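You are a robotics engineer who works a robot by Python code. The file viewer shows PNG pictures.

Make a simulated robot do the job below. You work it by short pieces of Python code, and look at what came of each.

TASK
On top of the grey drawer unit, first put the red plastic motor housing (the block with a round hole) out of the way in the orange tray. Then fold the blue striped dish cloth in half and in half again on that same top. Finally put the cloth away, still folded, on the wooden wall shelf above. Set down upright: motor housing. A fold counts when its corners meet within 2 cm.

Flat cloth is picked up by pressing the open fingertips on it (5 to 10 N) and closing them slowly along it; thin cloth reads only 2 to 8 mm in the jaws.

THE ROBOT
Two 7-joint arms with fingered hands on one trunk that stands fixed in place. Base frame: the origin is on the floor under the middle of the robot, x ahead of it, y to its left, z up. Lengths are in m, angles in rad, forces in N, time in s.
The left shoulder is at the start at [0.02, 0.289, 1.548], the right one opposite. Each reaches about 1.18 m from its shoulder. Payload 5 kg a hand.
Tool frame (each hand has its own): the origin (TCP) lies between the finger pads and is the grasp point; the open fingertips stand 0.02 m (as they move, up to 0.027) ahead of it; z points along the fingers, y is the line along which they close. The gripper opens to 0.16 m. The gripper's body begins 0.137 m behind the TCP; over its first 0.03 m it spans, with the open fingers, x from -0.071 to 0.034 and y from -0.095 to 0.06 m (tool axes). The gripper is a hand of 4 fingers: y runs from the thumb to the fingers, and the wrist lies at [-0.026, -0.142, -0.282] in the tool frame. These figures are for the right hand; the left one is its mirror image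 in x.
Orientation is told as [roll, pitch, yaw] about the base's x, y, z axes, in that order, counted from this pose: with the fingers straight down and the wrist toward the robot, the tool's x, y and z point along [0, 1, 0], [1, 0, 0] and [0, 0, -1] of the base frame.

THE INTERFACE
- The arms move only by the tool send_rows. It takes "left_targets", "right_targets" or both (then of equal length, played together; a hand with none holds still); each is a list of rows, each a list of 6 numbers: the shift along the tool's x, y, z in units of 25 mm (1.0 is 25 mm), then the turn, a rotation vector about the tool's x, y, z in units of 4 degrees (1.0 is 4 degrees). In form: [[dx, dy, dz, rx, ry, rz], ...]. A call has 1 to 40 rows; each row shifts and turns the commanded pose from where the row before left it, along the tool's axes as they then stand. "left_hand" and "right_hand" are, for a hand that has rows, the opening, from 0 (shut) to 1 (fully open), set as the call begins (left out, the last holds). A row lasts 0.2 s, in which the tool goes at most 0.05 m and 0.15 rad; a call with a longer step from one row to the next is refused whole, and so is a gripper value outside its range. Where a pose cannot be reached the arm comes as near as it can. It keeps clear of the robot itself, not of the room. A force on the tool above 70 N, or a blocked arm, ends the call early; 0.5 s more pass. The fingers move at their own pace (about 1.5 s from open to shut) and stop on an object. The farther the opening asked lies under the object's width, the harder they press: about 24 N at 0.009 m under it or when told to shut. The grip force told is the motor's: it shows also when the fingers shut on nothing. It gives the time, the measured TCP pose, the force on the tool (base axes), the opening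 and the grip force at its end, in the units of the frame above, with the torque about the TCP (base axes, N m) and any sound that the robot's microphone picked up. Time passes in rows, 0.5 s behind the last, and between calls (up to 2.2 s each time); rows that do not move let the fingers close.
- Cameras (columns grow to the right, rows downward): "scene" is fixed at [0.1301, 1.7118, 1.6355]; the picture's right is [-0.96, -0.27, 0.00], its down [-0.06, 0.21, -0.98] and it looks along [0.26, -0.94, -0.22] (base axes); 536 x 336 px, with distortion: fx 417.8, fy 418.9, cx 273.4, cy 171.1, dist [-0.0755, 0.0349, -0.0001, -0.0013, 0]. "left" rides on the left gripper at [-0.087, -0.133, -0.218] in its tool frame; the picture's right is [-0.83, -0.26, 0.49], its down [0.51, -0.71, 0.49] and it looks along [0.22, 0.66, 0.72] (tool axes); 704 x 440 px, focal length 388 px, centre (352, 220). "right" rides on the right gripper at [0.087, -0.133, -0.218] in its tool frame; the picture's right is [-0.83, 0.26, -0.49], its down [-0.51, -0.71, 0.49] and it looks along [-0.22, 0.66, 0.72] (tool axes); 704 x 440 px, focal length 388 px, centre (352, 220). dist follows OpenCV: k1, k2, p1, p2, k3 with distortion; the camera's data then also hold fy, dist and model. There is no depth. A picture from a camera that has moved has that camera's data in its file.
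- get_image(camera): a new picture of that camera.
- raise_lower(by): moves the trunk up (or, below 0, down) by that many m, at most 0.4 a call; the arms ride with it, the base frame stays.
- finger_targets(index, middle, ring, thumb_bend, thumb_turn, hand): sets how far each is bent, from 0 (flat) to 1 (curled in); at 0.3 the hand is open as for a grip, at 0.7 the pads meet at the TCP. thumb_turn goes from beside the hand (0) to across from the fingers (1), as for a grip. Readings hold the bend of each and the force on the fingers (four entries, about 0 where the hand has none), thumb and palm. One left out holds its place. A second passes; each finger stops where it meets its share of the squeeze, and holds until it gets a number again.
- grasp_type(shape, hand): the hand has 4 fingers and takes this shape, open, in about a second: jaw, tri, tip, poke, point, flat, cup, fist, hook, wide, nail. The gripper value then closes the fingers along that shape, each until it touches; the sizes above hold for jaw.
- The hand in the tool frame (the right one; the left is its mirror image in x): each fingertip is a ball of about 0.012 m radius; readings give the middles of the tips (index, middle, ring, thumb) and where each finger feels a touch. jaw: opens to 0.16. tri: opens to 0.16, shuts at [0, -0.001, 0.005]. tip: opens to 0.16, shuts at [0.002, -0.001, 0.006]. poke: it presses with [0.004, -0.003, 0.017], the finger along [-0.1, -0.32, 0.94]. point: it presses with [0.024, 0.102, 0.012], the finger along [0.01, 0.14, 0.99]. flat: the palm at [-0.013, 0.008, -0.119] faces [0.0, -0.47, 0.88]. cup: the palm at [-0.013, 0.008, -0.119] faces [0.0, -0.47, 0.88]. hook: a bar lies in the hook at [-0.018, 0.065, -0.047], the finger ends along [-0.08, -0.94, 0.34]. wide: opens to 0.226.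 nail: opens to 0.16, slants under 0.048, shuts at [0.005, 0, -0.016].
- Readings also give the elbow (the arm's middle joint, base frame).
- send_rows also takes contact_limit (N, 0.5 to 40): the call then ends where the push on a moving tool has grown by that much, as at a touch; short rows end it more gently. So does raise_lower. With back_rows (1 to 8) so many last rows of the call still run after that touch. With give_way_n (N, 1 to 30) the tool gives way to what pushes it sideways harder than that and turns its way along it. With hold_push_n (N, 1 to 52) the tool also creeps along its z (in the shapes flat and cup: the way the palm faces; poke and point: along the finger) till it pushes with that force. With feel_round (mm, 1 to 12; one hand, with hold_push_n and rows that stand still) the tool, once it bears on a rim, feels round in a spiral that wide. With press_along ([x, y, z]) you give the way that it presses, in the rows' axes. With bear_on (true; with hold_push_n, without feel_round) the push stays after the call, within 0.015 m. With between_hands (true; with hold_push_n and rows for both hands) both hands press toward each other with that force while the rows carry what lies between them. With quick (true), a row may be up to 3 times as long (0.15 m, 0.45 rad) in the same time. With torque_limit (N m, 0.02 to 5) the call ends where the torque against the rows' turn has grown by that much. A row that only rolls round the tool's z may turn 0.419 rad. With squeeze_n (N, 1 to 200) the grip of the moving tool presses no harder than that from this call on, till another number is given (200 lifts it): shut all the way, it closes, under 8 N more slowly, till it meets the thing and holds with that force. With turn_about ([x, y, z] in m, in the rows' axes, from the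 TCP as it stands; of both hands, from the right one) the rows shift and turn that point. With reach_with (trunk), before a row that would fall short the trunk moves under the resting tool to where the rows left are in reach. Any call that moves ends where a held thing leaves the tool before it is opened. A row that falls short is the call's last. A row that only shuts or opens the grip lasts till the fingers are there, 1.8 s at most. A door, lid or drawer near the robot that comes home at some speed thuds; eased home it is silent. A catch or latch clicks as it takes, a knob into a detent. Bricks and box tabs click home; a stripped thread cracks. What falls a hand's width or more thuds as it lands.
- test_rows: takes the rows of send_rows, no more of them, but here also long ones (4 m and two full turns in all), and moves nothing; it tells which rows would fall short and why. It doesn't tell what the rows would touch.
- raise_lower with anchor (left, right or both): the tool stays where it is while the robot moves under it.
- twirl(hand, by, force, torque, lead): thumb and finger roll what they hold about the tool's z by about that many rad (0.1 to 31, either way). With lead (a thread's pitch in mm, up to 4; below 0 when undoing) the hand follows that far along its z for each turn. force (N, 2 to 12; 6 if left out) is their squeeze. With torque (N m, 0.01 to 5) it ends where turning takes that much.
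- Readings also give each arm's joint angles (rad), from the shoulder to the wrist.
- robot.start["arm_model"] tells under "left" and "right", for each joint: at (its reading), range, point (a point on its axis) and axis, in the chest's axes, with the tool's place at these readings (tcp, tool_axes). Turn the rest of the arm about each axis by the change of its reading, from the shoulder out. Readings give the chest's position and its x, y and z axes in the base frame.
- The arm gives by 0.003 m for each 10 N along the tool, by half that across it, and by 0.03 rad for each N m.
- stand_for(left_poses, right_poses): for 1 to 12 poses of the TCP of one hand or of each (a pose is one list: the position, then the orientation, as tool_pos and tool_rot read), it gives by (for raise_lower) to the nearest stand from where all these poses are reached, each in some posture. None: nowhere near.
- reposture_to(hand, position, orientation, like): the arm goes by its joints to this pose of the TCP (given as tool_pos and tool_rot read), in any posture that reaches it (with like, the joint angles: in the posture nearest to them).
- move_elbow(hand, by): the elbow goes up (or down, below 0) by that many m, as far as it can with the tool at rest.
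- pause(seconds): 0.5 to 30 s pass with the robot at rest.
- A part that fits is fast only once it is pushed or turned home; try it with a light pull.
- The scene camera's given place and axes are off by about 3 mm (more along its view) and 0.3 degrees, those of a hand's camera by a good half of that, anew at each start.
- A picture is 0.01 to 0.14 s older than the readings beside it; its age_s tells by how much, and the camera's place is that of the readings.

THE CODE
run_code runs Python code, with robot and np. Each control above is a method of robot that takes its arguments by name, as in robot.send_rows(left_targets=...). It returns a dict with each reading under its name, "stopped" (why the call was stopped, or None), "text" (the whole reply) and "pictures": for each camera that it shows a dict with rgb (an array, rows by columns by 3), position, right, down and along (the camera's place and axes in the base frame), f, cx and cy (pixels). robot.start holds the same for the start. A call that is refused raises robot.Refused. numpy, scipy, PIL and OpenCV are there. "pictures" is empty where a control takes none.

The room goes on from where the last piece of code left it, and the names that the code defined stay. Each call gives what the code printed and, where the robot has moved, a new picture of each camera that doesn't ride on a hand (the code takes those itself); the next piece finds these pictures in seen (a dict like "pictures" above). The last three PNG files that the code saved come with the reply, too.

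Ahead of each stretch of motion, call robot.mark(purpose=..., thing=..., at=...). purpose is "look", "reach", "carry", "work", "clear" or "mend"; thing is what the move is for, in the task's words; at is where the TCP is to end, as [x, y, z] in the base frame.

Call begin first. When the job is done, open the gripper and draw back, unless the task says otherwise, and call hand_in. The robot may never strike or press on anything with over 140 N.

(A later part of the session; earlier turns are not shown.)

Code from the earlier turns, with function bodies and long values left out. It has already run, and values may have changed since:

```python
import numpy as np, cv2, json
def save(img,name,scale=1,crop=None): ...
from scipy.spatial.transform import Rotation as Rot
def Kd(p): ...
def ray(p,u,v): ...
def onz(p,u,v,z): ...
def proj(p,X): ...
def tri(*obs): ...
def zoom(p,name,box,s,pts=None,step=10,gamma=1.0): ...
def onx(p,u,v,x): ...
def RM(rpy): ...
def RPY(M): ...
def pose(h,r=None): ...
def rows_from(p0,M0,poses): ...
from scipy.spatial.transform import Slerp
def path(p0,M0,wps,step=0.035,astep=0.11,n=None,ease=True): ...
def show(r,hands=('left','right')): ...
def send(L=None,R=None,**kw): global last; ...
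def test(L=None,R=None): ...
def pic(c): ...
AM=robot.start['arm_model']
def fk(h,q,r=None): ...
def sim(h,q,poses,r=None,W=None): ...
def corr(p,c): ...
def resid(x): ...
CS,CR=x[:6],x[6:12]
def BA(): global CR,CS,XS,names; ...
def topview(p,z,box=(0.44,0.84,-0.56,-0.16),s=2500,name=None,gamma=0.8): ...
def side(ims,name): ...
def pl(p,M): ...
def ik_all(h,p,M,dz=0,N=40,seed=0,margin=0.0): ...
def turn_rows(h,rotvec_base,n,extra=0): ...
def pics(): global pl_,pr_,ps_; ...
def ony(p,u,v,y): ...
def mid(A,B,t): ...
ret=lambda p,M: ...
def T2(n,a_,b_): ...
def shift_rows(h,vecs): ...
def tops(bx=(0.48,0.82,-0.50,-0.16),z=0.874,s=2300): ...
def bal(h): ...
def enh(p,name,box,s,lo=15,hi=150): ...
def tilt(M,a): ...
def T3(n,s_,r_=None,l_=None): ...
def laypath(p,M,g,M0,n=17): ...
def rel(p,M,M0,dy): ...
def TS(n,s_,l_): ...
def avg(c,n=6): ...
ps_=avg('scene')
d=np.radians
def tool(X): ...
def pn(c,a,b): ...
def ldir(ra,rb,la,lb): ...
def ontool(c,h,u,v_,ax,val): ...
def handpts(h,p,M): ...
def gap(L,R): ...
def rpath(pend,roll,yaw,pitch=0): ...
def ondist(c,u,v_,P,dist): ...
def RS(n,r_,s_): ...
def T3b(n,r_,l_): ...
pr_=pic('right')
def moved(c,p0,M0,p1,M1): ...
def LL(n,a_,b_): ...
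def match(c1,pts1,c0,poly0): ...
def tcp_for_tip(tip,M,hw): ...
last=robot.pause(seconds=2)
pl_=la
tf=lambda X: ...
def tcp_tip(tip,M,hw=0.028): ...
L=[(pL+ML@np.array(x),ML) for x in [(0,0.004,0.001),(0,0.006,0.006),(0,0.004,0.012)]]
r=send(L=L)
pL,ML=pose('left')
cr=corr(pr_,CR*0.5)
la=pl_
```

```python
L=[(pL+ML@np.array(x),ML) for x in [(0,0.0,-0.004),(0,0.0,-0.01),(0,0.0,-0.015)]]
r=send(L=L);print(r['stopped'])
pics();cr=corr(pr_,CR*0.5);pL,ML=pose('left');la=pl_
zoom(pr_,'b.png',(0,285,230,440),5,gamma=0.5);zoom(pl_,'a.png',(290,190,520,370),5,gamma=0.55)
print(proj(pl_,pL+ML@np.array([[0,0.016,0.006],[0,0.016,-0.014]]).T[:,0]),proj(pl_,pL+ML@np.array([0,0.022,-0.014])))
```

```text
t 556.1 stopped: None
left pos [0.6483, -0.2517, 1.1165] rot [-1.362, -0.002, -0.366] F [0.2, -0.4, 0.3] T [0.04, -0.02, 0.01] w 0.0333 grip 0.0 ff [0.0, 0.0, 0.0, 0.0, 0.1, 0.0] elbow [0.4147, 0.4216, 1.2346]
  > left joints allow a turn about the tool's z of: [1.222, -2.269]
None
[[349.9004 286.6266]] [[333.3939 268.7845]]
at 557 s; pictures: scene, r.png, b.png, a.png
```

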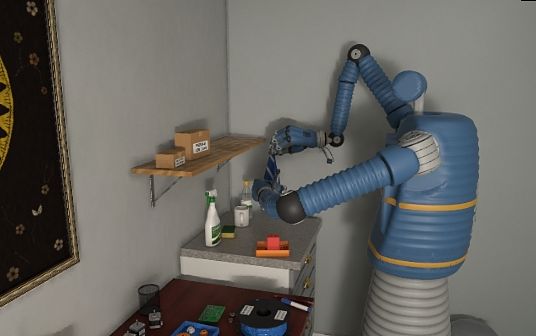

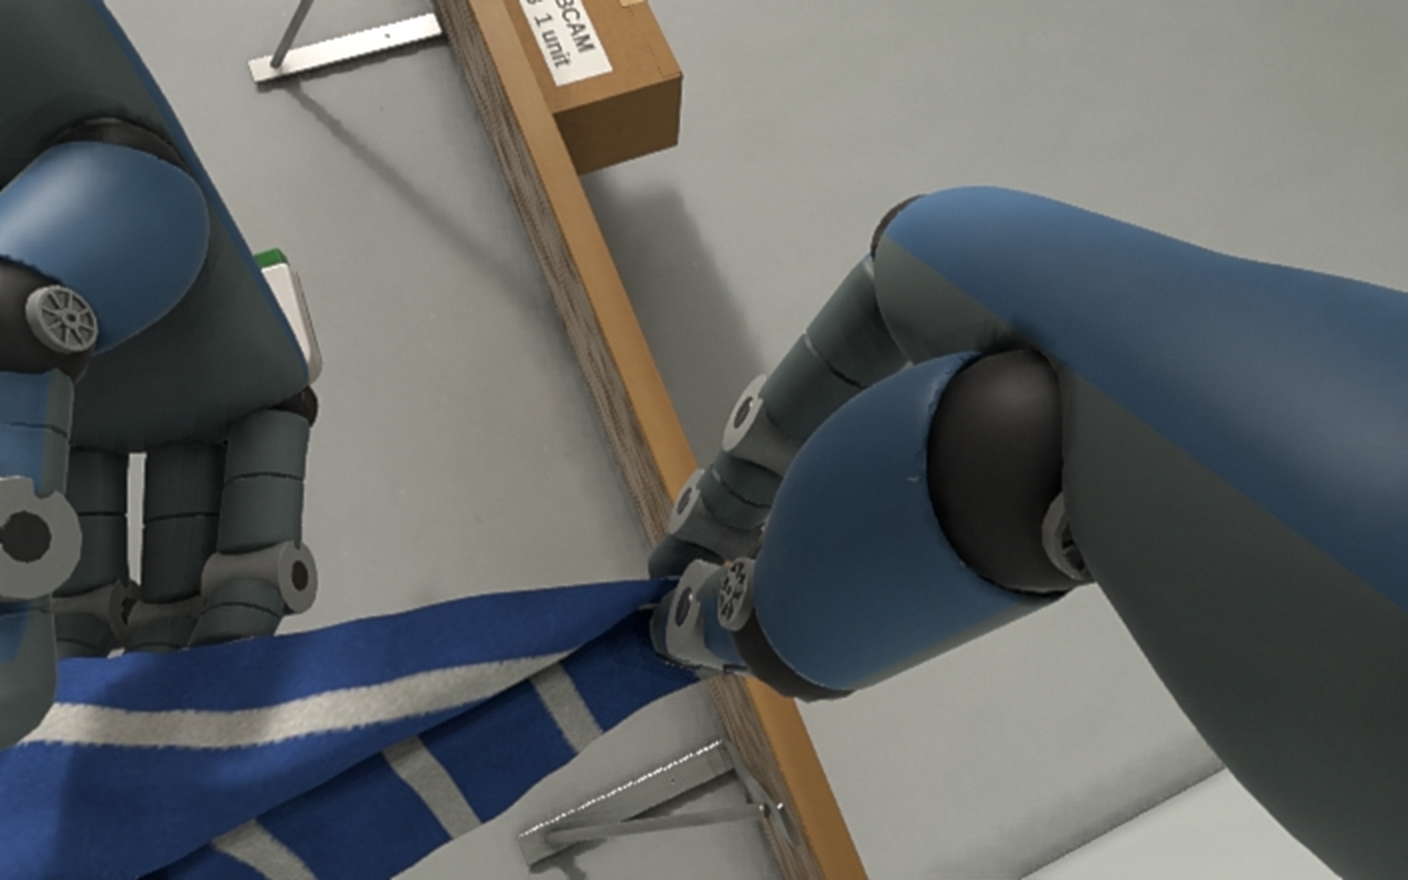

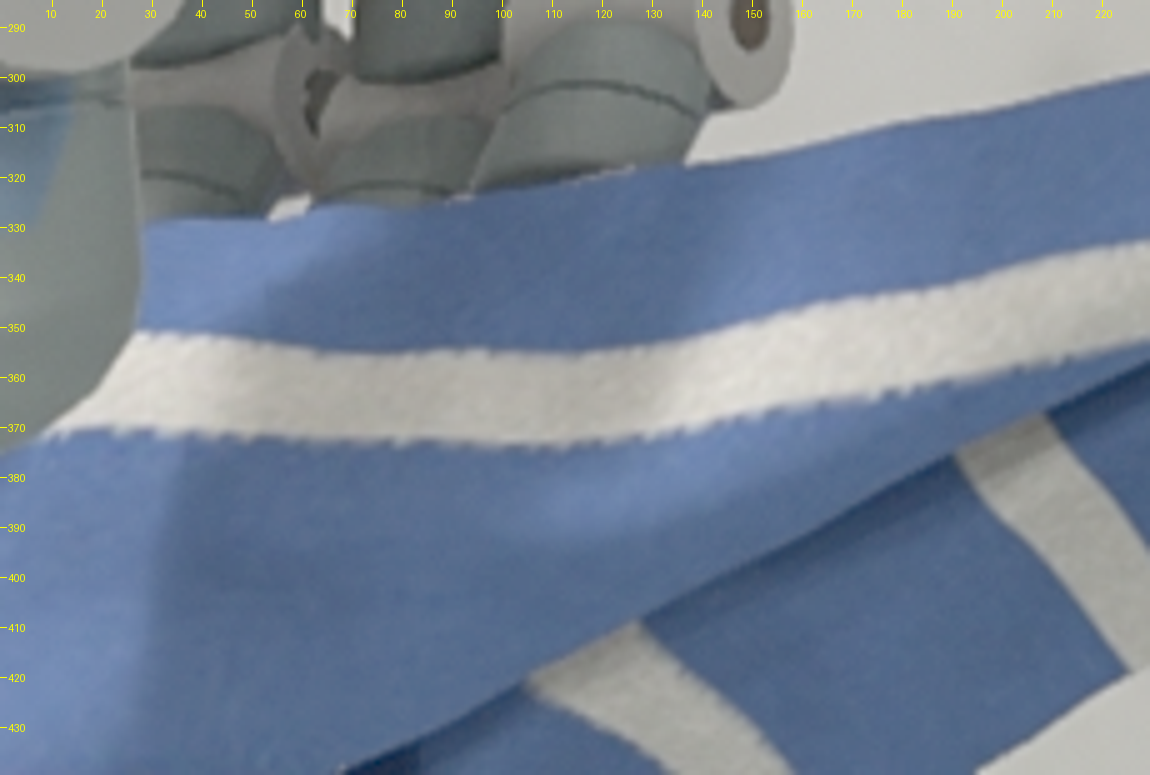

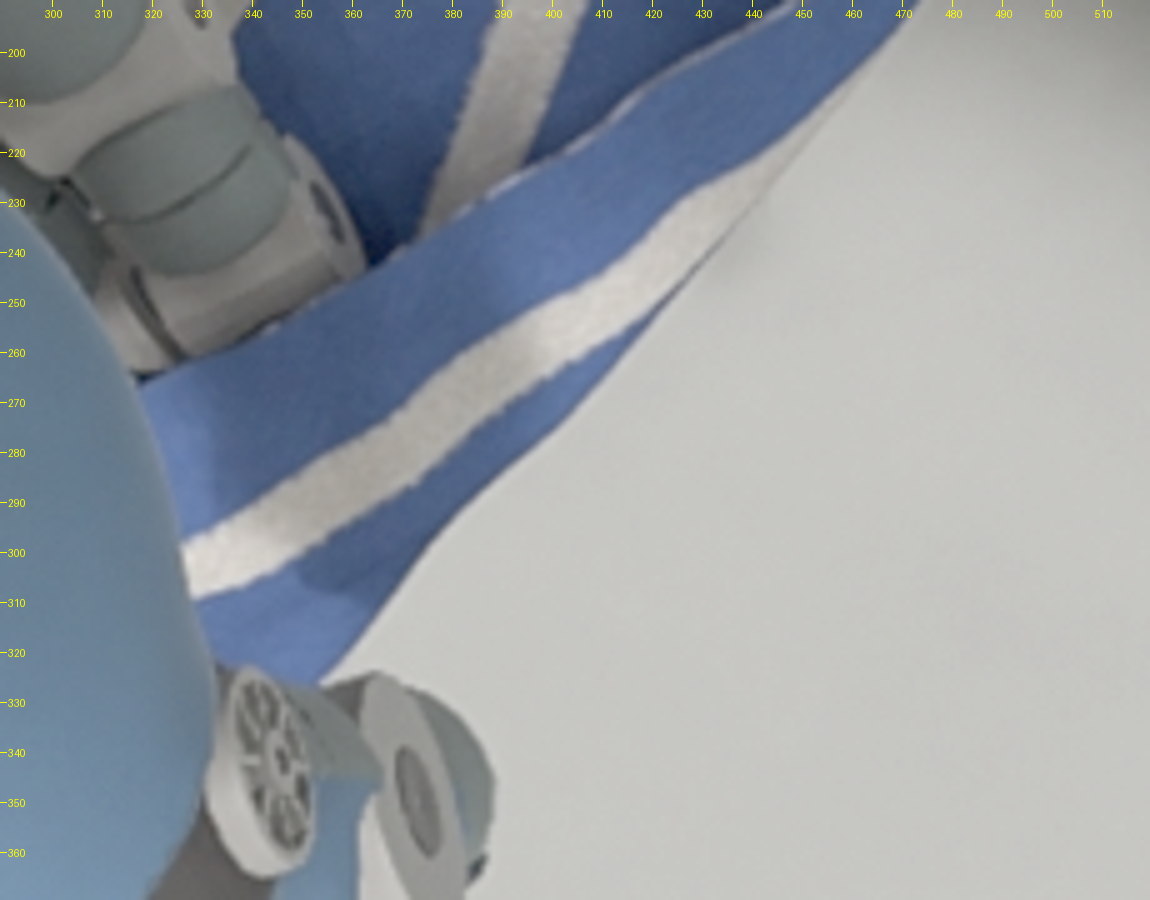

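```python
g=pL+ML@np.array([0,0,-0.003])
r=send(L=[(g,ML)]*8,left_hand=0.0);print(r['stopped'],r['left_fingertips'])
pics();cr=corr(pr_,CR*0.5)
```

```text
t 559.3 stopped: None
left pos [0.6487, -0.2511, 1.1164] rot [-1.362, -0.002, -0.366] F [0.2, -0.1, 0.3] T [0.01, 0.01, -0.02] w 0.0 grip 23.6 ff [0.1, 0.0, 0.0, 0.0, 0.0, 0.1] elbow [0.4154, 0.42, 1.2327]
  > left joints allow a turn about the tool's z of: [1.222, -2.269]
None [[-0.0112, 0.0099, 0.0076], [0.0206, 0.0052, 0.0066], [0.0484, 0.0055, 0.001], [0.0004, -0.0121, 0.005]]
at 561 s; pictures: scene, l.png, r.png
```

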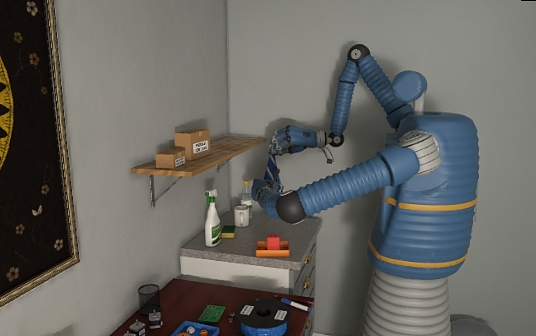

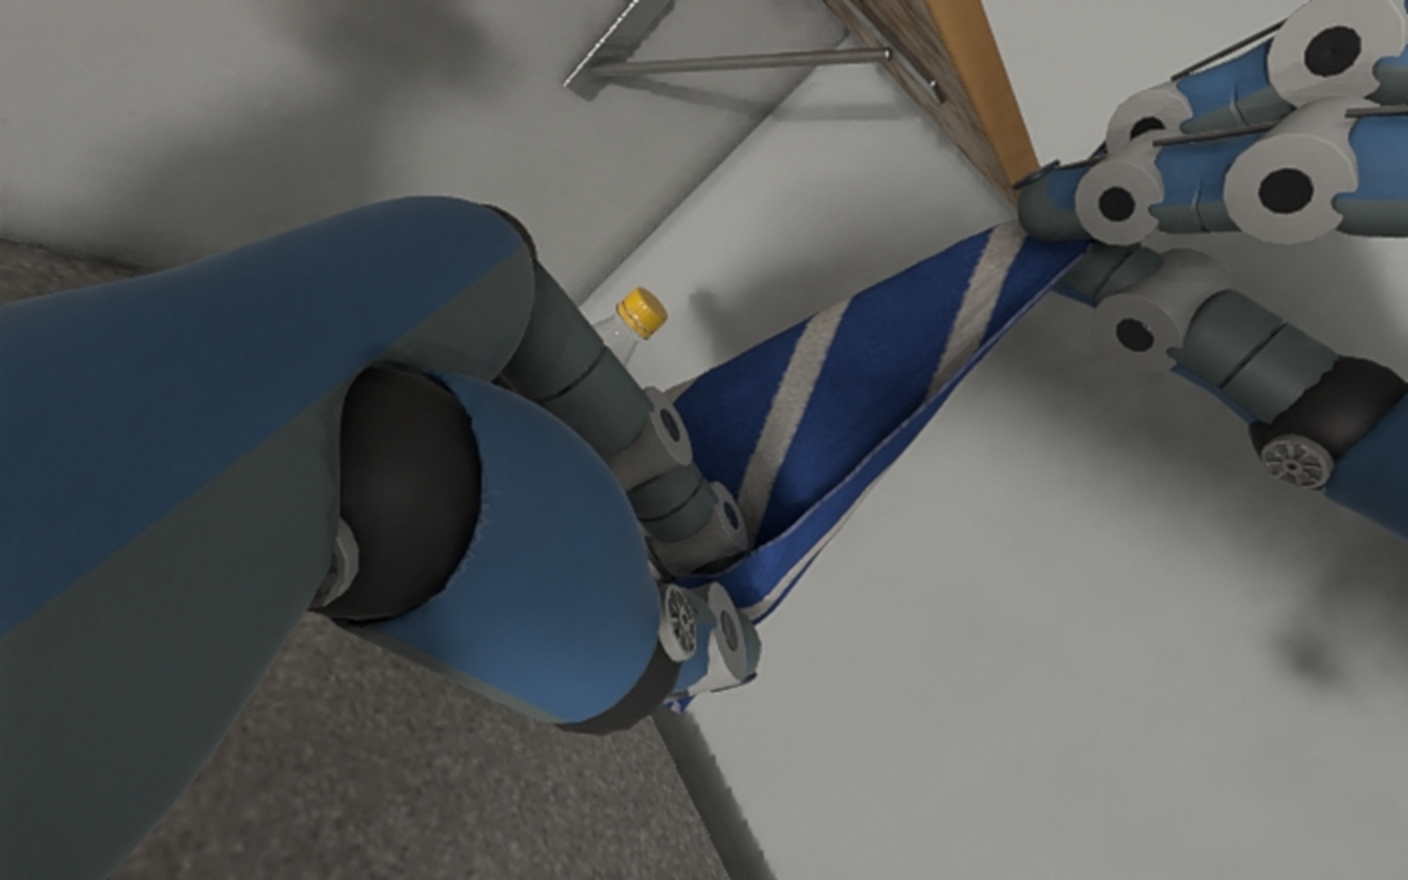

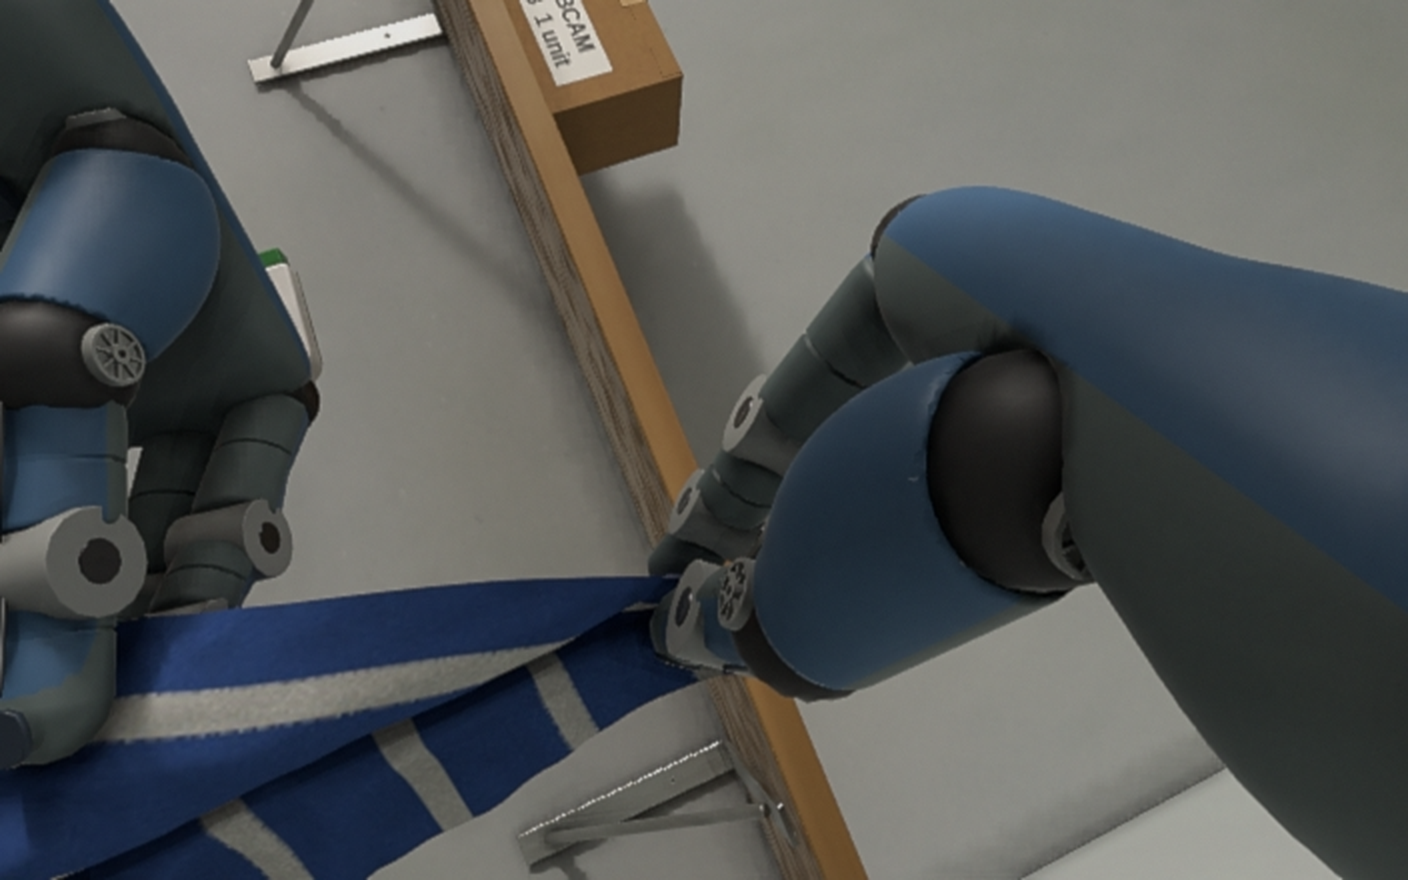

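```python
pL,ML=pose('left');pR,MR=pose('right')
def HM(h,pitch,roll=8): return RM([d(-roll if h=='left' else roll),pitch,0])
MLe=HM('left',-0.45);MRe=HM('right',-0.45)
mid0=(pL+pR)/2;mid1=np.array([0.60,-0.315,1.17]);rel0=pL-pR;rel1=np.array([0,0.178,0])
ang=np.arccos(rel0@rel1/np.linalg.norm(rel0)/np.linalg.norm(rel1));ax=np.cross(rel0,rel1);ax/=np.linalg.norm(ax)
slL=Slerp([0,1],Rot.from_matrix([ML,MLe]));slR=Slerp([0,1],Rot.from_matrix([MR,MRe]))
n=20
w=np.ones(n);w[0]=w[-1]=0.3;w[1]=w[-2]=0.65;s=np.minimum(np.cumsum(w)/w.sum(),1)
L=[];R=[]
for x in s:
    m=mid0+(mid1-mid0)*np.array([x**1.5,x,x**2]);rr=Rot.from_rotvec(ax*ang*x).apply(rel0/np.linalg.norm(rel0))*(0.178-0.008*np.sin(np.pi*x))
    L.append((m+rr/2,slL(x).as_matrix()));R.append((m-rr/2,slR(x).as_matrix()))
test(L=L,R=R);print(gap(L,R))
for h,P in (('left',L),('right',R)):
    o=sim(h,last[h+'_joint angles'],P)
    for k in (4,9,14,19):print(h,P[k][0].round(3),o[k][0].round(2),o[k][1].round(3),handpts(h,*P[k]).min(0).round(3))
```

```text
every row is in reach
left fingertips at the last pose, as now bent (base frame): [[0.611, -0.239, 1.168], [0.608, -0.207, 1.164], [0.608, -0.178, 1.166], [0.593, -0.226, 1.16]]
right fingertips at the last pose, as now bent (base frame): [[0.613, -0.394, 1.167], [0.609, -0.423, 1.163], [0.608, -0.452, 1.165], [0.595, -0.403, 1.16]]
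[0.09, 0.089, 0.088, 0.087, 0.087, 0.087, 0.088, 0.089, 0.09, 0.091, 0.093, 0.096, 0.095, 0.095, 0.095, 0.078, 0.061, 0.045, 0.035, 0.031]
left [ 0.644 -0.238  1.127] [ 1.57  0.35  1.16  1.7  -0.23  0.25 -0.08] [0.449 0.415 1.39 ] [ 0.518 -0.262  1.055]
left [ 0.632 -0.227  1.142] [ 2.    0.12  0.86  1.9   0.17  0.63 -0.16] [0.433 0.317 1.569] [ 0.435 -0.258  1.084]
left [ 0.616 -0.223  1.158] [ 2.3  -0.21  0.81  1.95  0.65  0.86 -0.29] [0.357 0.175 1.671] [ 0.359 -0.259  1.118]
left [ 0.6   -0.226  1.17 ] [ 2.46 -0.45  0.85  1.88  1.04  1.   -0.49] [0.283 0.073 1.691] [ 0.311 -0.3    1.147]
right [ 0.676 -0.325  1.273] [ 2.64  0.28 -0.16  2.4  -0.49  1.22 -0.55] [ 0.254 -0.415  1.762] [ 0.336 -0.449  1.235]
right [ 0.655 -0.36   1.245] [ 2.7   0.38 -0.21  2.4  -0.5   1.04 -0.38] [ 0.226 -0.458  1.761] [ 0.325 -0.477  1.217]
right [ 0.626 -0.388  1.207] [ 2.74  0.48 -0.27  2.4  -0.52  0.88 -0.23] [ 0.203 -0.504  1.749] [ 0.316 -0.504  1.189]
right [ 0.6   -0.404  1.17 ] [ 2.75  0.58 -0.31  2.39 -0.54  0.76 -0.12] [ 0.189 -0.541  1.73 ] [ 0.311 -0.524  1.147]
at 564 s; pictures: scene
```

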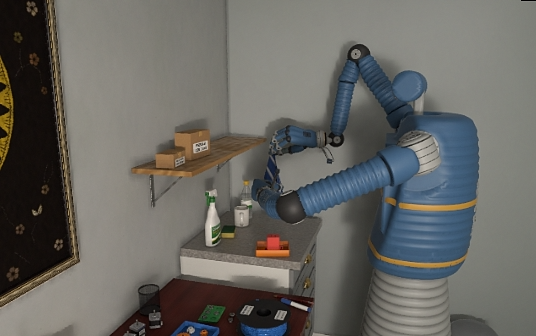

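```python
def spread(mid1,pitch,roll,sp=0.178):
    MLe=HM('left',pitch,roll);MRe=HM('right',pitch,roll);rel1=np.array([0,sp,0])
    ang=np.arccos(rel0@rel1/np.linalg.norm(rel0)/np.linalg.norm(rel1));ax=np.cross(rel0,rel1);ax/=np.linalg.norm(ax)
    slL=Slerp([0,1],Rot.from_matrix([ML,MLe]));slR=Slerp([0,1],Rot.from_matrix([MR,MRe]))
    L=[];R=[]
    for x in s:
        m=mid0+(np.array(mid1)-mid0)*np.array([x**1.5,x,x**2]);rr=Rot.from_rotvec(ax*ang*x).apply(rel0/np.linalg.norm(rel0))*(sp-0.008*np.sin(np.pi*x))
        L.append((m+rr/2,slL(x).as_matrix()));R.append((m-rr/2,slR(x).as_matrix()))
    return L,R
for ym,pitch,roll in [(-0.285,-0.35,9),(-0.27,-0.35,9)]:
    L,R=spread((0.58,ym,1.15),pitch,roll)
    for h,P,sg in (('left',L,1),('right',R,-1)):
        y=ym+sg*0.092
        P2=path(*P[-1],[((0.60,y,1.08),HM(h,-0.4,roll)),((0.70,y,0.98),HM(h,-0.5,roll)),((0.64,y,0.965),HM(h,-0.6,roll)),((0.57,y,0.90),HM(h,-0.6,roll)),((0.52,y,0.905),HM(h,-0.6,roll))],n=15)
        o=sim(h,last[h+'_joint angles'],P+P2)
        for k in (19,24,28,32,34):print(h,(P+P2)[k][0].round(3),o[k][0].round(2),o[k][1].round(3),handpts(h,*(P+P2)[k]).min(0).round(3))
    print(gap(L,R)[-1])
```

```text
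left [ 0.58  -0.196  1.15 ] [ 2.54 -0.45  0.8   1.96  1.05  0.84 -0.39] [0.26  0.073 1.71 ] [ 0.311 -0.266  1.128]
left [ 0.644 -0.193  1.031] [ 2.23 -0.6   0.55  1.79  0.81  0.95 -0.19] [0.32  0.023 1.598] [ 0.357 -0.263  1.007]
left [ 0.659 -0.193  0.97 ] [ 2.02 -0.7   0.4   1.69  0.73  1.12 -0.09] [ 0.332 -0.008  1.517] [ 0.349 -0.263  0.943]
left [ 0.556 -0.193  0.9  ] [ 1.86 -0.83  0.37  1.74  0.79  1.35  0.  ] [ 0.307 -0.049  1.453] [ 0.243 -0.263  0.873]
left [ 0.52  -0.193  0.905] [ 1.88 -0.86  0.43  1.8   0.82  1.41  0.02] [ 0.295 -0.057  1.457] [ 0.206 -0.263  0.878]
right [ 0.58  -0.374  1.15 ] [ 2.73  0.55 -0.26  2.42 -0.45  0.69 -0.14] [ 0.199 -0.528  1.735] [ 0.311 -0.498  1.128]
right [ 0.644 -0.377  1.031] [ 2.28  0.65 -0.07  2.2  -0.5   0.94 -0.21] [ 0.31  -0.558  1.608] [ 0.357 -0.501  1.007]
right [ 0.659 -0.377  0.97 ] [ 2.    0.69  0.04  2.09 -0.59  1.17 -0.23] [ 0.347 -0.57   1.516] [ 0.349 -0.501  0.943]
right [ 0.556 -0.377  0.9  ] [ 1.76  0.75  0.04  2.15 -0.73  1.44 -0.3 ] [ 0.346 -0.592  1.429] [ 0.243 -0.501  0.873]
right [ 0.52  -0.377  0.905] [ 1.75  0.78  0.    2.21 -0.78  1.51 -0.34] [ 0.337 -0.602  1.425] [ 0.206 -0.501  0.878]
0.039
left [ 0.58  -0.181  1.15 ] [ 2.53 -0.42  0.79  2.    1.01  0.85 -0.37] [0.266 0.084 1.714] [ 0.311 -0.251  1.128]
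left [ 0.644 -0.178  1.031] [ 2.22 -0.57  0.55  1.83  0.78  0.97 -0.18] [0.328 0.035 1.601] [ 0.357 -0.248  1.007]
left [ 0.659 -0.178  0.97 ] [ 2.01 -0.67  0.41  1.72  0.7   1.15 -0.09] [0.342 0.003 1.519] [ 0.349 -0.248  0.943]
left [ 0.556 -0.178  0.9  ] [ 1.84 -0.8   0.38  1.78  0.75  1.38  0.01] [ 0.319 -0.038  1.453] [ 0.243 -0.248  0.873]
left [ 0.52  -0.178  0.905] [ 1.86 -0.82  0.43  1.83  0.78  1.44  0.03] [ 0.308 -0.047  1.456] [ 0.206 -0.248  0.878]
right [ 0.58  -0.359  1.15 ] [ 2.71  0.53 -0.22  2.43 -0.4   0.71 -0.16] [ 0.207 -0.519  1.736] [ 0.311 -0.483  1.128]
right [ 0.644 -0.362  1.031] [ 2.27  0.62 -0.04  2.22 -0.46  0.96 -0.21] [ 0.32  -0.547  1.609] [ 0.357 -0.486  1.007]
right [ 0.659 -0.362  0.97 ] [ 1.99  0.65  0.06  2.1  -0.56  1.19 -0.24] [ 0.357 -0.558  1.517] [ 0.349 -0.486  0.943]
right [ 0.556 -0.362  0.9  ] [ 1.74  0.71  0.05  2.16 -0.7   1.48 -0.3 ] [ 0.359 -0.578  1.427] [ 0.243 -0.486  0.873]
right [ 0.52  -0.362  0.905] [ 1.73  0.74  0.02  2.22 -0.74  1.54 -0.34] [ 0.351 -0.587  1.421] [ 0.206 -0.486  0.878]
0.039
at 564 s; pictures: none, as the robot has not moved
```

```python
def selfmotion(h,q,p,M,steps=14,ds=0.12):
    q=sim(h,q,[(p,M)]*3)[-1][0];res=[]
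    lo,hi=np.array(AM[h]['range']).T
    for sg in (1,-1):
        qq=q.copy();prev=None;out=[]
        for k in range(steps):
            t,N,pts,axs=fk(h,qq,None);J=np.vstack([np.cross(axs,t-pts).T,axs.T]);nv=np.linalg.svd(J)[2][-1]
            if prev is None: nv=nv*np.sign(nv[1])*sg
            elif nv@prev<0: nv=-nv
            prev=nv;qq=sim(h,qq+ds*2*nv,[(p,M)])[-1][0]
            out.append((qq.copy(),fk(h,qq,None)[2][3],float(np.minimum(qq-lo,hi-qq).min())))
        res=out[::-1]+[(q,fk(h,q,None)[2][3],float(np.minimum(q-lo,hi-q).min()))] if sg==1 else res+out
    return res
for h,q0,y in (('left',[2.3,0,0.9,2,0.3,0.6,-0.1],-0.193),('right',[2.5,0.3,-0.1,2.3,-0.4,0.8,0],-0.377)):
    for p,pitch in (((0.58,y,1.15),-0.35),((0.70,y,0.98),-0.5),((0.56,y,0.90),-0.6)):
        print(h,p)
        for q,e,m in selfmotion(h,q0,np.array(p),HM(h,pitch,9),steps=8)[::2]:print('   ',q.round(2),e.round(3),round(m,2))
```

```text
left (0.58, -0.193, 1.15)
    [ 1.64  0.03  1.41  1.97  0.6   1.66 -1.14] [0.465 0.27  1.429] 0.35
    [ 1.9  -0.04  1.21  1.97  0.77  1.47 -0.91] [0.443 0.24  1.537] 0.36
    [ 2.16 -0.16  1.03  1.97  0.91  1.25 -0.7 ] [0.39  0.188 1.63 ] 0.24
    [ 2.4  -0.34  0.87  1.97  1.01  0.99 -0.5 ] [0.312 0.118 1.693] 0.07
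    [ 2.64 -0.54  0.75  1.97  1.05  0.72 -0.29] [0.22  0.042 1.715] -0.14
    [ 2.85 -0.74  0.68  1.97  1.    0.48 -0.03] [ 0.134 -0.026  1.697] -0.34
    [ 3.03 -0.89  0.66  1.97  0.82  0.31  0.3 ] [ 0.076 -0.069  1.663] -0.49
    [ 3.14 -0.98  0.68  1.97  0.55  0.23  0.66] [ 0.044 -0.092  1.634] -0.58
    [ 3.24 -1.04  0.7   1.97  0.25  0.2   1.01] [ 0.025 -0.106  1.612] -0.64
left (0.7, -0.193, 0.98)
    [ 1.2   0.06  1.4   1.62  0.01  1.43 -1.3 ] [0.433 0.283 1.233] 0.46
    [ 1.43 -0.01  1.14  1.62  0.2   1.4  -1.04] [0.458 0.254 1.324] 0.39
    [ 1.64 -0.14  0.9   1.62  0.39  1.32 -0.78] [0.457 0.201 1.411] 0.26
    [ 1.83 -0.32  0.68  1.62  0.55  1.2  -0.52] [0.428 0.128 1.482] 0.08
    [ 1.99 -0.55  0.47  1.62  0.69  1.03 -0.26] [0.373 0.045 1.524] -0.14
    [ 2.11 -0.79  0.27  1.62  0.79  0.84 -0.  ] [ 0.299 -0.034  1.531] -0.39
    [ 2.18 -1.04  0.07  1.62  0.82  0.64  0.28] [ 0.222 -0.096  1.501] -0.64
    [ 2.15 -1.25 -0.17  1.62  0.77  0.48  0.58] [ 0.16  -0.132  1.454] -0.85
    [ 1.98 -1.38 -0.47  1.62  0.65  0.38  0.84] [ 0.124 -0.145  1.415] -0.97
left (0.56, -0.193, 0.9)
    [ 0.97  0.03  1.25  1.74 -0.31  1.68 -1.21] [0.382 0.269 1.141] 0.33
    [ 1.19 -0.08  1.03  1.74 -0.08  1.73 -0.95] [0.423 0.227 1.221] 0.28
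    [ 1.39 -0.22  0.83  1.74  0.17  1.71 -0.69] [0.437 0.167 1.301] 0.18
    [ 1.57 -0.41  0.65  1.74  0.4   1.64 -0.43] [0.42  0.094 1.373] -0.01
    [ 1.73 -0.63  0.49  1.74  0.62  1.5  -0.18] [0.371 0.015 1.428] -0.23
    [ 1.88 -0.88  0.34  1.74  0.81  1.31  0.04] [ 0.292 -0.06   1.455] -0.47
    [ 2.02 -1.14  0.21  1.74  0.97  1.07  0.24] [ 0.194 -0.119  1.449] -0.74
    [ 2.16 -1.42  0.08  1.74  1.09  0.81  0.43] [ 0.09  -0.152  1.409] -1.02
    [ 2.31 -1.55  0.1   1.74  1.14  0.69  0.52] [ 0.045 -0.157  1.38 ] -1.15
right (0.58, -0.377, 1.15)
    [ 2.91  1.24 -0.05  2.41  0.37  0.64 -1.41] [ 0.085 -0.711  1.533] 0.06
    [ 2.87  1.04 -0.11  2.41  0.14  0.59 -1.05] [ 0.111 -0.676  1.607] 0.1
    [ 2.82  0.86 -0.17  2.41 -0.11  0.59 -0.69] [ 0.141 -0.629  1.665] 0.1
    [ 2.77  0.67 -0.23  2.41 -0.34  0.63 -0.33] [ 0.176 -0.569  1.713] 0.1
    [ 2.7   0.45 -0.3   2.41 -0.54  0.74  0.02] [ 0.218 -0.49   1.749] 0.1
    [ 2.6   0.2  -0.4   2.41 -0.68  0.9   0.34] [ 0.268 -0.388  1.76 ] 0.1
    [ 2.47 -0.06 -0.53  2.41 -0.74  1.11  0.62] [ 0.319 -0.276  1.735] 0.1
    [ 2.3  -0.31 -0.71  2.41 -0.74  1.32  0.87] [ 0.359 -0.175  1.671] 0.1
    [ 2.08 -0.5  -0.93  2.41 -0.69  1.52  1.09] [ 0.383 -0.099  1.581] -0.09
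right (0.7, -0.377, 0.98)
    [ 1.52  1.22  1.    2.02 -0.31  0.68 -1.06] [ 0.199 -0.697  1.375] 0.5
    [ 1.78  1.13  0.67  2.02 -0.39  0.73 -0.85] [ 0.23  -0.682  1.419] 0.5
    [ 1.96  0.97  0.38  2.02 -0.47  0.81 -0.59] [ 0.274 -0.649  1.473] 0.5
    [ 2.05  0.74  0.14  2.02 -0.52  0.93 -0.3 ] [ 0.33  -0.584  1.527] 0.5
    [ 2.06  0.46 -0.07  2.02 -0.52  1.08  0.  ] [ 0.386 -0.489  1.561] 0.5
    [ 2.02  0.18 -0.26  2.02 -0.47  1.22  0.3 ] [ 0.428 -0.377  1.561] 0.5
    [ 1.92 -0.09 -0.46  2.02 -0.38  1.35  0.59] [ 0.449 -0.265  1.524] 0.32
    [ 1.77 -0.32 -0.68  2.02 -0.26  1.44  0.87] [ 0.447 -0.169  1.46 ] 0.09
    [ 1.57 -0.49 -0.94  2.02 -0.14  1.5   1.14] [ 0.426 -0.102  1.38 ] -0.09
right (0.56, -0.377, 0.9)
    [ 1.15  1.31  1.    2.14 -0.86  0.95 -0.8 ] [ 0.14  -0.713  1.328] 0.37
    [ 1.44  1.24  0.65  2.14 -0.86  1.04 -0.71] [ 0.18  -0.703  1.353] 0.37
    [ 1.66  1.07  0.34  2.14 -0.83  1.19 -0.56] [ 0.244 -0.675  1.389] 0.37
    [ 1.75  0.82  0.09  2.14 -0.75  1.39 -0.35] [ 0.328 -0.611  1.424] 0.37
    [ 1.75  0.53 -0.09  2.14 -0.63  1.58 -0.11] [ 0.403 -0.515  1.438] 0.37
    [ 1.7   0.25 -0.25  2.14 -0.46  1.74  0.15] [ 0.45  -0.406  1.425] 0.26
    [ 1.61 -0.01 -0.42  2.14 -0.26  1.85  0.43] [ 0.466 -0.298  1.389] 0.16
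    [ 1.49 -0.23 -0.59  2.14 -0.05  1.89  0.71] [ 0.453 -0.202  1.336] 0.12
    [ 1.32 -0.42 -0.81  2.14  0.16  1.87  0.99] [ 0.417 -0.127  1.275] -0.02
at 564 s; pictures: none, as the robot has not moved
```

```python
L,R=spread((0.605,-0.28,1.15),-0.35,9)
t_=robot.test_rows(left_targets=rows_from(pL,ML,L),right_targets=rows_from(pR,MR,R))['text'];print(t_[:60],min(gap(L,R)),sim('right',last['right_joint angles'],R)[-1])
assert 'every row is in reach' in t_
robot.mark(purpose='work',thing='blue striped dish cloth',at=R[-1][0].round(3).tolist())
r=send(L=L,R=R);print(r['stopped'],r['left_joint angles'],r['right_joint angles'])
pics();cr=corr(pr_,CR*0.5);cs=corr(ps_,CS)
zoom(ps_,'s.png',(220,100,380,260),5)
```

```text
every row is in reach
left fingertips at the last pose, as n 0.039 (array([ 2.6917,  0.5345, -0.2042,  2.3617, -0.4127,  0.6615, -0.1374]), array([ 0.2142, -0.5211,  1.7309]))
t 571.3 stopped: None
left pos [0.6065, -0.1898, 1.1516] rot [-0.154, -0.346, 0.0] F [0.0, 0.2, 0.4] T [0.01, 0.0, -0.01] w 0.0 grip 24.5 ff [0.1, 0.0, 0.1, 0.1, 0.1, 0.0] elbow [0.3317, 0.1367, 1.6909]
right pos [0.6059, -0.3685, 1.1488] rot [0.154, -0.353, 0.005] F [-0.2, 0.5, -0.6] T [-0.02, -0.03, -0.01] w 0.0 grip 23.4 ff [0.0, 0.0, 0.0, 0.0, 0.0, 0.1] elbow [0.2117, -0.5168, 1.735]
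  > left joints allow a turn about the tool's z of: [4.363, -5.236]
  > right joints allow a turn about the tool's z of: [1.396, -0.524]
None [2.374, -0.29, 0.862, 1.96, 0.979, 0.998, -0.543] [2.704, 0.52, -0.209, 2.393, -0.408, 0.689, -0.145]
at 573 s; pictures: scene, l.png, r.png, s.png
```

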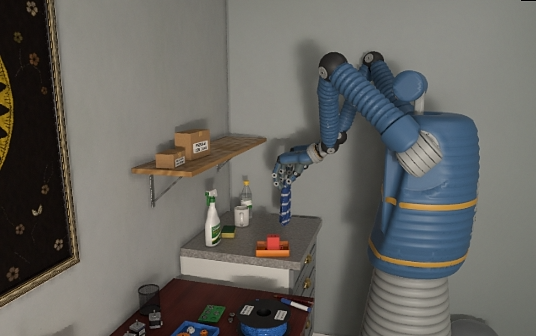

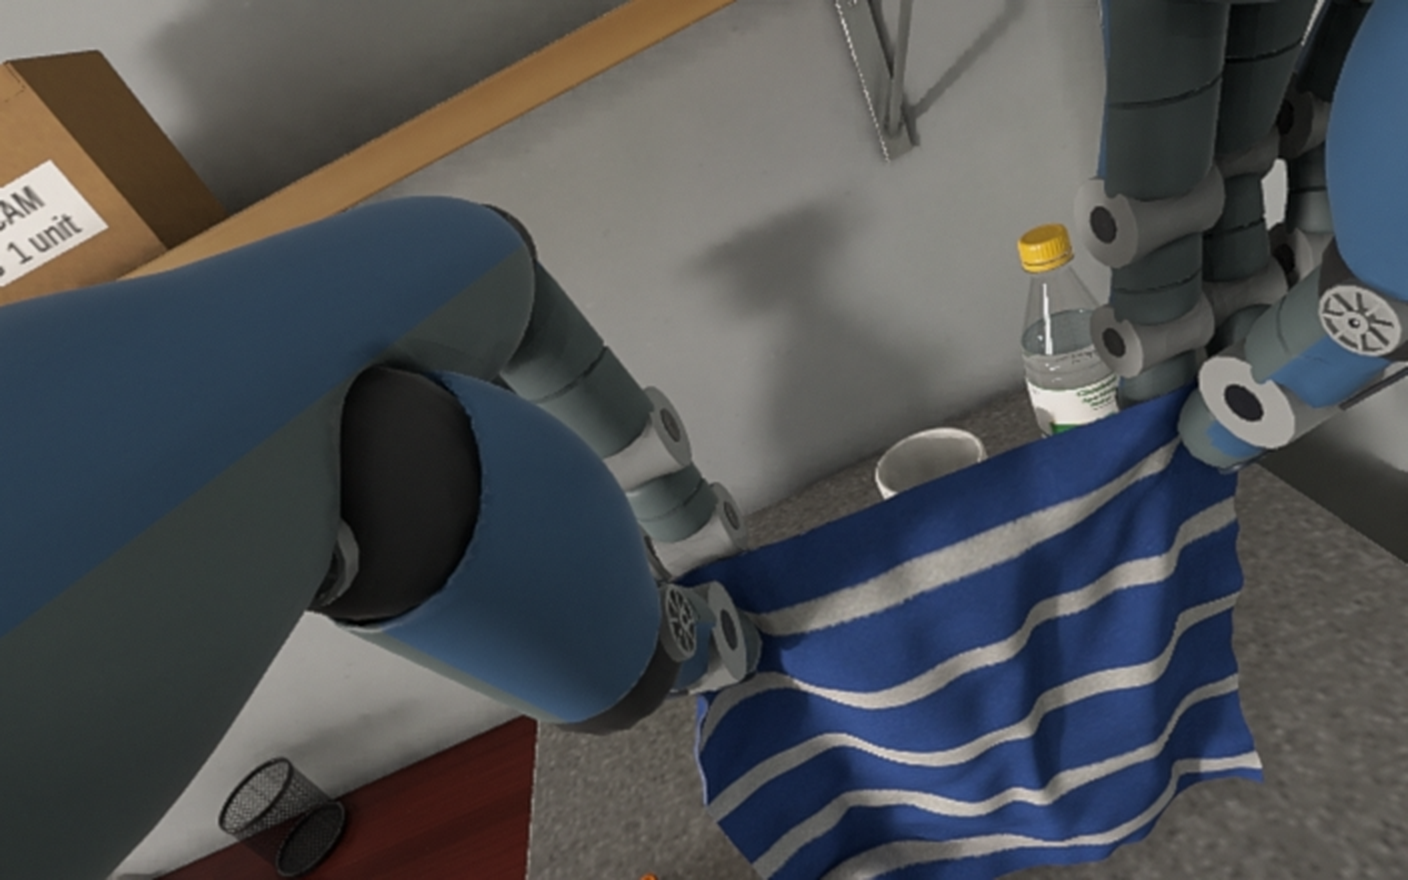

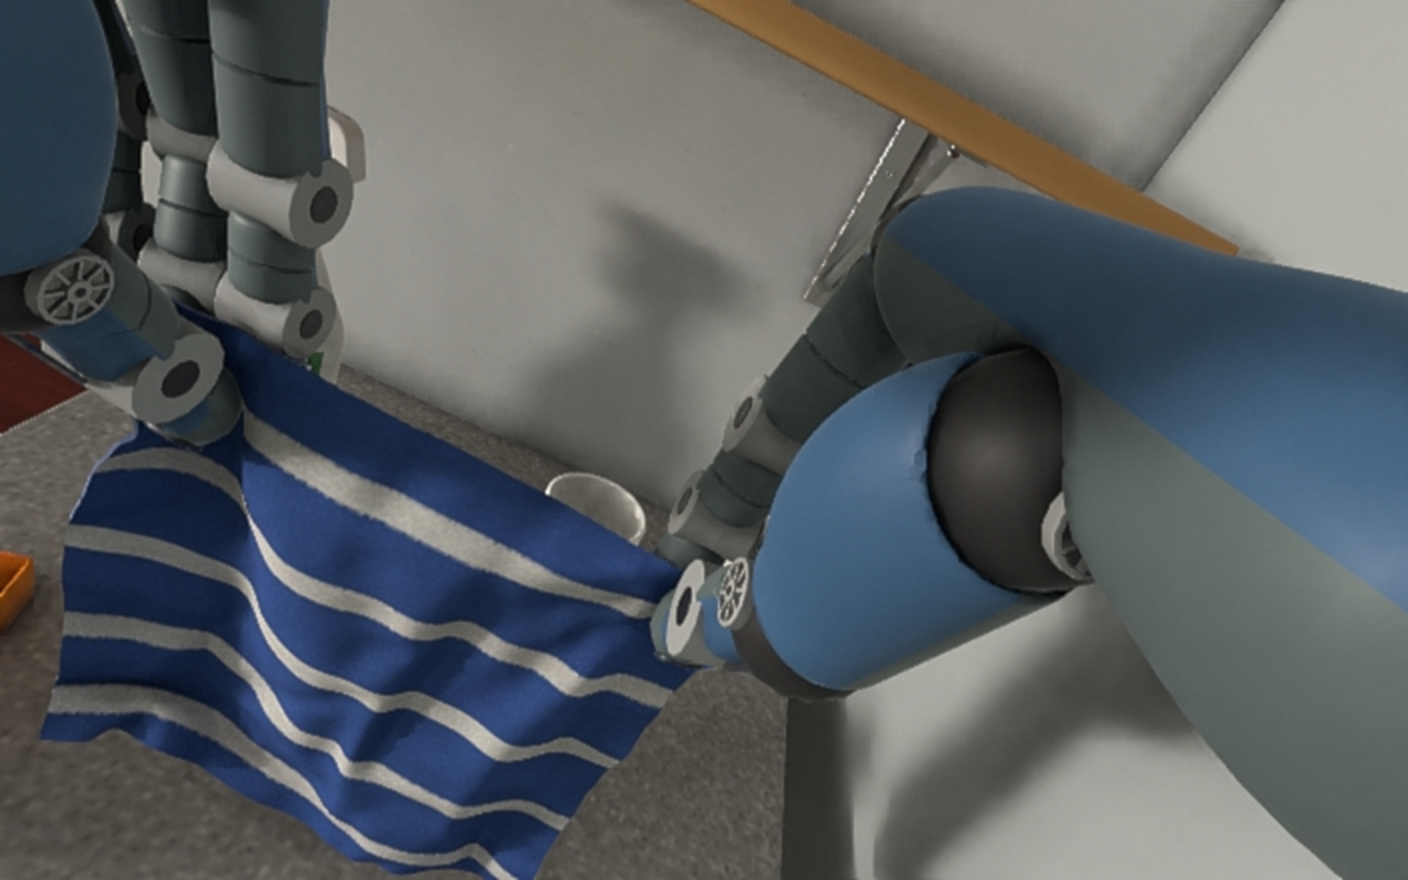

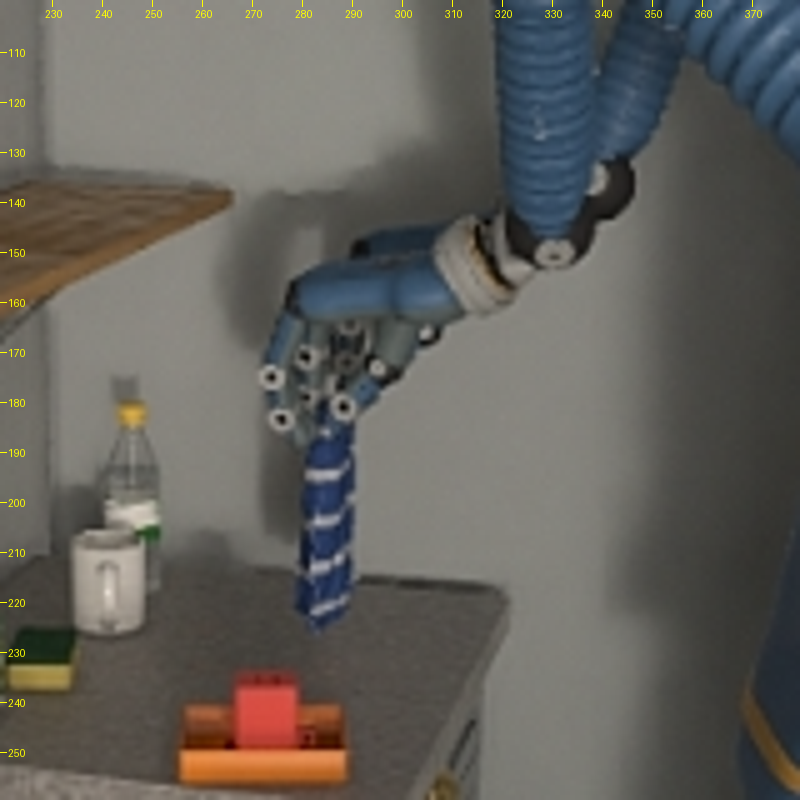

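```python
robot.mark(purpose='work',thing='blue striped dish cloth',at=pose('right')[0].round(3).tolist())
last=robot.move_elbow(hand='right',by=0.03);show(last,['left','right']);print(last['right_joint angles'],last['stopped'])
pL,ML=pose('left');pR,MR=pose('right')
def both(wps,n=None,**k):
    # wps: (x,zmid,pitch,spacing,roll,ymid,dxL,dzL)
    out=[]
    for h,sg in (('left',1),('right',-1)):
        out.append(path(*pose(h),[((w[0]+sg*w[6]/2,w[5]+sg*w[3]/2,w[1]+sg*w[7]/2),HM(h,w[2],w[4])) for w in wps],n=n,**k))
    return out
W=[(0.565,1.125,-0.35,0.184,8,-0.28,0,-0.008),(0.56,1.10,-0.35,0.186,7.5,-0.28,0,-0.008),(0.60,1.068,-0.35,0.186,7.5,-0.28,0,-0.008),(0.665,1.018,-0.35,0.186,7.5,-0.28,0,-0.008),(0.725,0.972,-0.35,0.186,7.5,-0.28,0,-0.008),
   (0.68,0.985,-0.5,0.186,7.5,-0.28,0,-0.006),(0.60,0.90,-0.6,0.186,7.5,-0.28,0.008,0),(0.55,0.905,-0.6,0.186,7.5,-0.28,0.008,0)]
L,R=both(W,n=36)
test(L=L,R=R);print(min(gap(L,R)))
for h,P in (('left',L),('right',R)):
    o=sim(h,last[h+'_joint angles'],P)
    for k in (8,18,26,31,35):print(h,P[k][0].round(3),o[k][0].round(2),o[k][1].round(3))
```

```text
t 574.6 stopped: None
left pos [0.6062, -0.1899, 1.1514] rot [-0.156, -0.344, 0.0] F [0.3, -0.1, -0.5] T [0.01, 0.02, -0.03] w 0.0 grip 23.8 ff [0.0, 0.0, 0.0, 0.0, 0.1, 0.0] elbow [0.3297, 0.1357, 1.6882]
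right pos [0.6061, -0.3681, 1.1491] rot [0.157, -0.355, 0.007] F [-0.1, 0.3, 0.1] T [0.0, -0.01, 0.01] w 0.0 grip 23.9 ff [0.0, 0.0, 0.0, 0.0, 0.0, 0.0] elbow [0.2553, -0.4147, 1.7609]
[2.632, 0.265, -0.318, 2.393, -0.597, 0.829, 0.225] None
every row is in reach
left fingertips at the last pose, as now bent (base frame): [[0.566, -0.201, 0.903], [0.564, -0.169, 0.898], [0.563, -0.141, 0.9], [0.549, -0.189, 0.892]]
right fingertips at the last pose, as now bent (base frame): [[0.558, -0.364, 0.906], [0.554, -0.393, 0.901], [0.552, -0.423, 0.903], [0.54, -0.373, 0.896]]
0.035
left [ 0.59  -0.187  1.07 ] [ 2.24 -0.39  0.78  1.92  0.9   1.05 -0.44] [0.349 0.093 1.633]
left [ 0.715 -0.187  0.975] [ 1.97 -0.41  0.56  1.56  0.78  0.89 -0.5 ] [0.401 0.091 1.529]
left [ 0.649 -0.187  0.953] [ 1.9  -0.53  0.53  1.7   0.66  1.24 -0.28] [0.384 0.045 1.495]
left [ 0.599 -0.187  0.9  ] [ 1.75 -0.62  0.45  1.69  0.64  1.41 -0.2 ] [0.372 0.014 1.435]
left [ 0.554 -0.187  0.905] [ 1.77 -0.65  0.5   1.77  0.67  1.5  -0.17] [0.363 0.003 1.438]
right [ 0.596 -0.373  1.075] [ 2.42  0.29 -0.28  2.35 -0.52  0.98  0.14] [ 0.326 -0.427  1.697]
right [ 0.72  -0.373  0.98 ] [ 2.12  0.28 -0.14  1.96 -0.46  0.87  0.19] [ 0.402 -0.417  1.594]
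right [ 0.643 -0.373  0.952] [ 1.96  0.35 -0.15  2.12 -0.47  1.36  0.03] [ 0.418 -0.45   1.527]
right [ 0.592 -0.373  0.9  ] [ 1.76  0.4  -0.12  2.11 -0.51  1.58 -0.03] [ 0.428 -0.467  1.446]
right [ 0.546 -0.373  0.905] [ 1.74  0.42 -0.14  2.19 -0.54  1.69 -0.07] [ 0.425 -0.476  1.436]
at 575 s; pictures: scene
```

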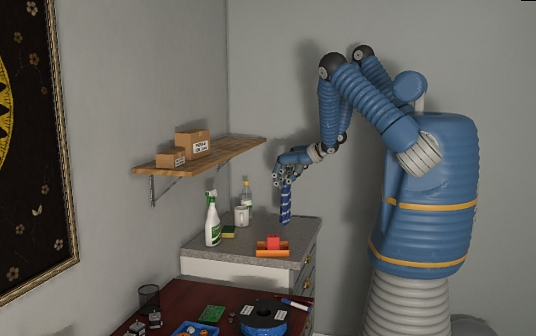

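```python
L,R=both([(0.572,1.108,-0.35,0.186,7.5,-0.28,0,-0.007)],n=9)
robot.mark(purpose='work',thing='blue striped dish cloth',at=R[-1][0].round(3).tolist())
r=send(L=L,R=R);print(r['stopped'],r['left_joint angles'],r['right_joint angles'])
pics();cr=corr(pr_,CR*0.5);cs=corr(ps_,CS)
zoom(ps_,'s.png',(250,160,340,250),9)
```

```text
t 577.8 stopped: None
left pos [0.5723, -0.187, 1.1036] rot [-0.137, -0.357, 0.005] F [0.0, -2.3, -1.2] T [0.02, -0.01, -0.04] w 0.0 grip 24.1 ff [0.0, 0.0, 0.0, 0.1, 0.0, 0.1] elbow [0.3944, 0.1641, 1.6098]
right pos [0.5713, -0.3741, 1.1121] rot [0.133, -0.346, -0.003] F [-0.6, 1.3, -0.9] T [-0.01, -0.03, 0.0] w 0.0 grip 24.1 ff [0.1, 0.0, 0.1, 0.0, 0.1, 0.1] elbow [0.2877, -0.4211, 1.7361]
  > left joints allow a turn about the tool's z of: [4.712, -4.538]
  > right joints allow a turn about the tool's z of: [1.396, -3.84]
None [2.122, -0.22, 0.972, 2.004, 0.862, 1.297, -0.606] [2.546, 0.272, -0.342, 2.459, -0.553, 0.963, 0.143]
at 579 s; pictures: scene, l.png, r.png, s.png
```

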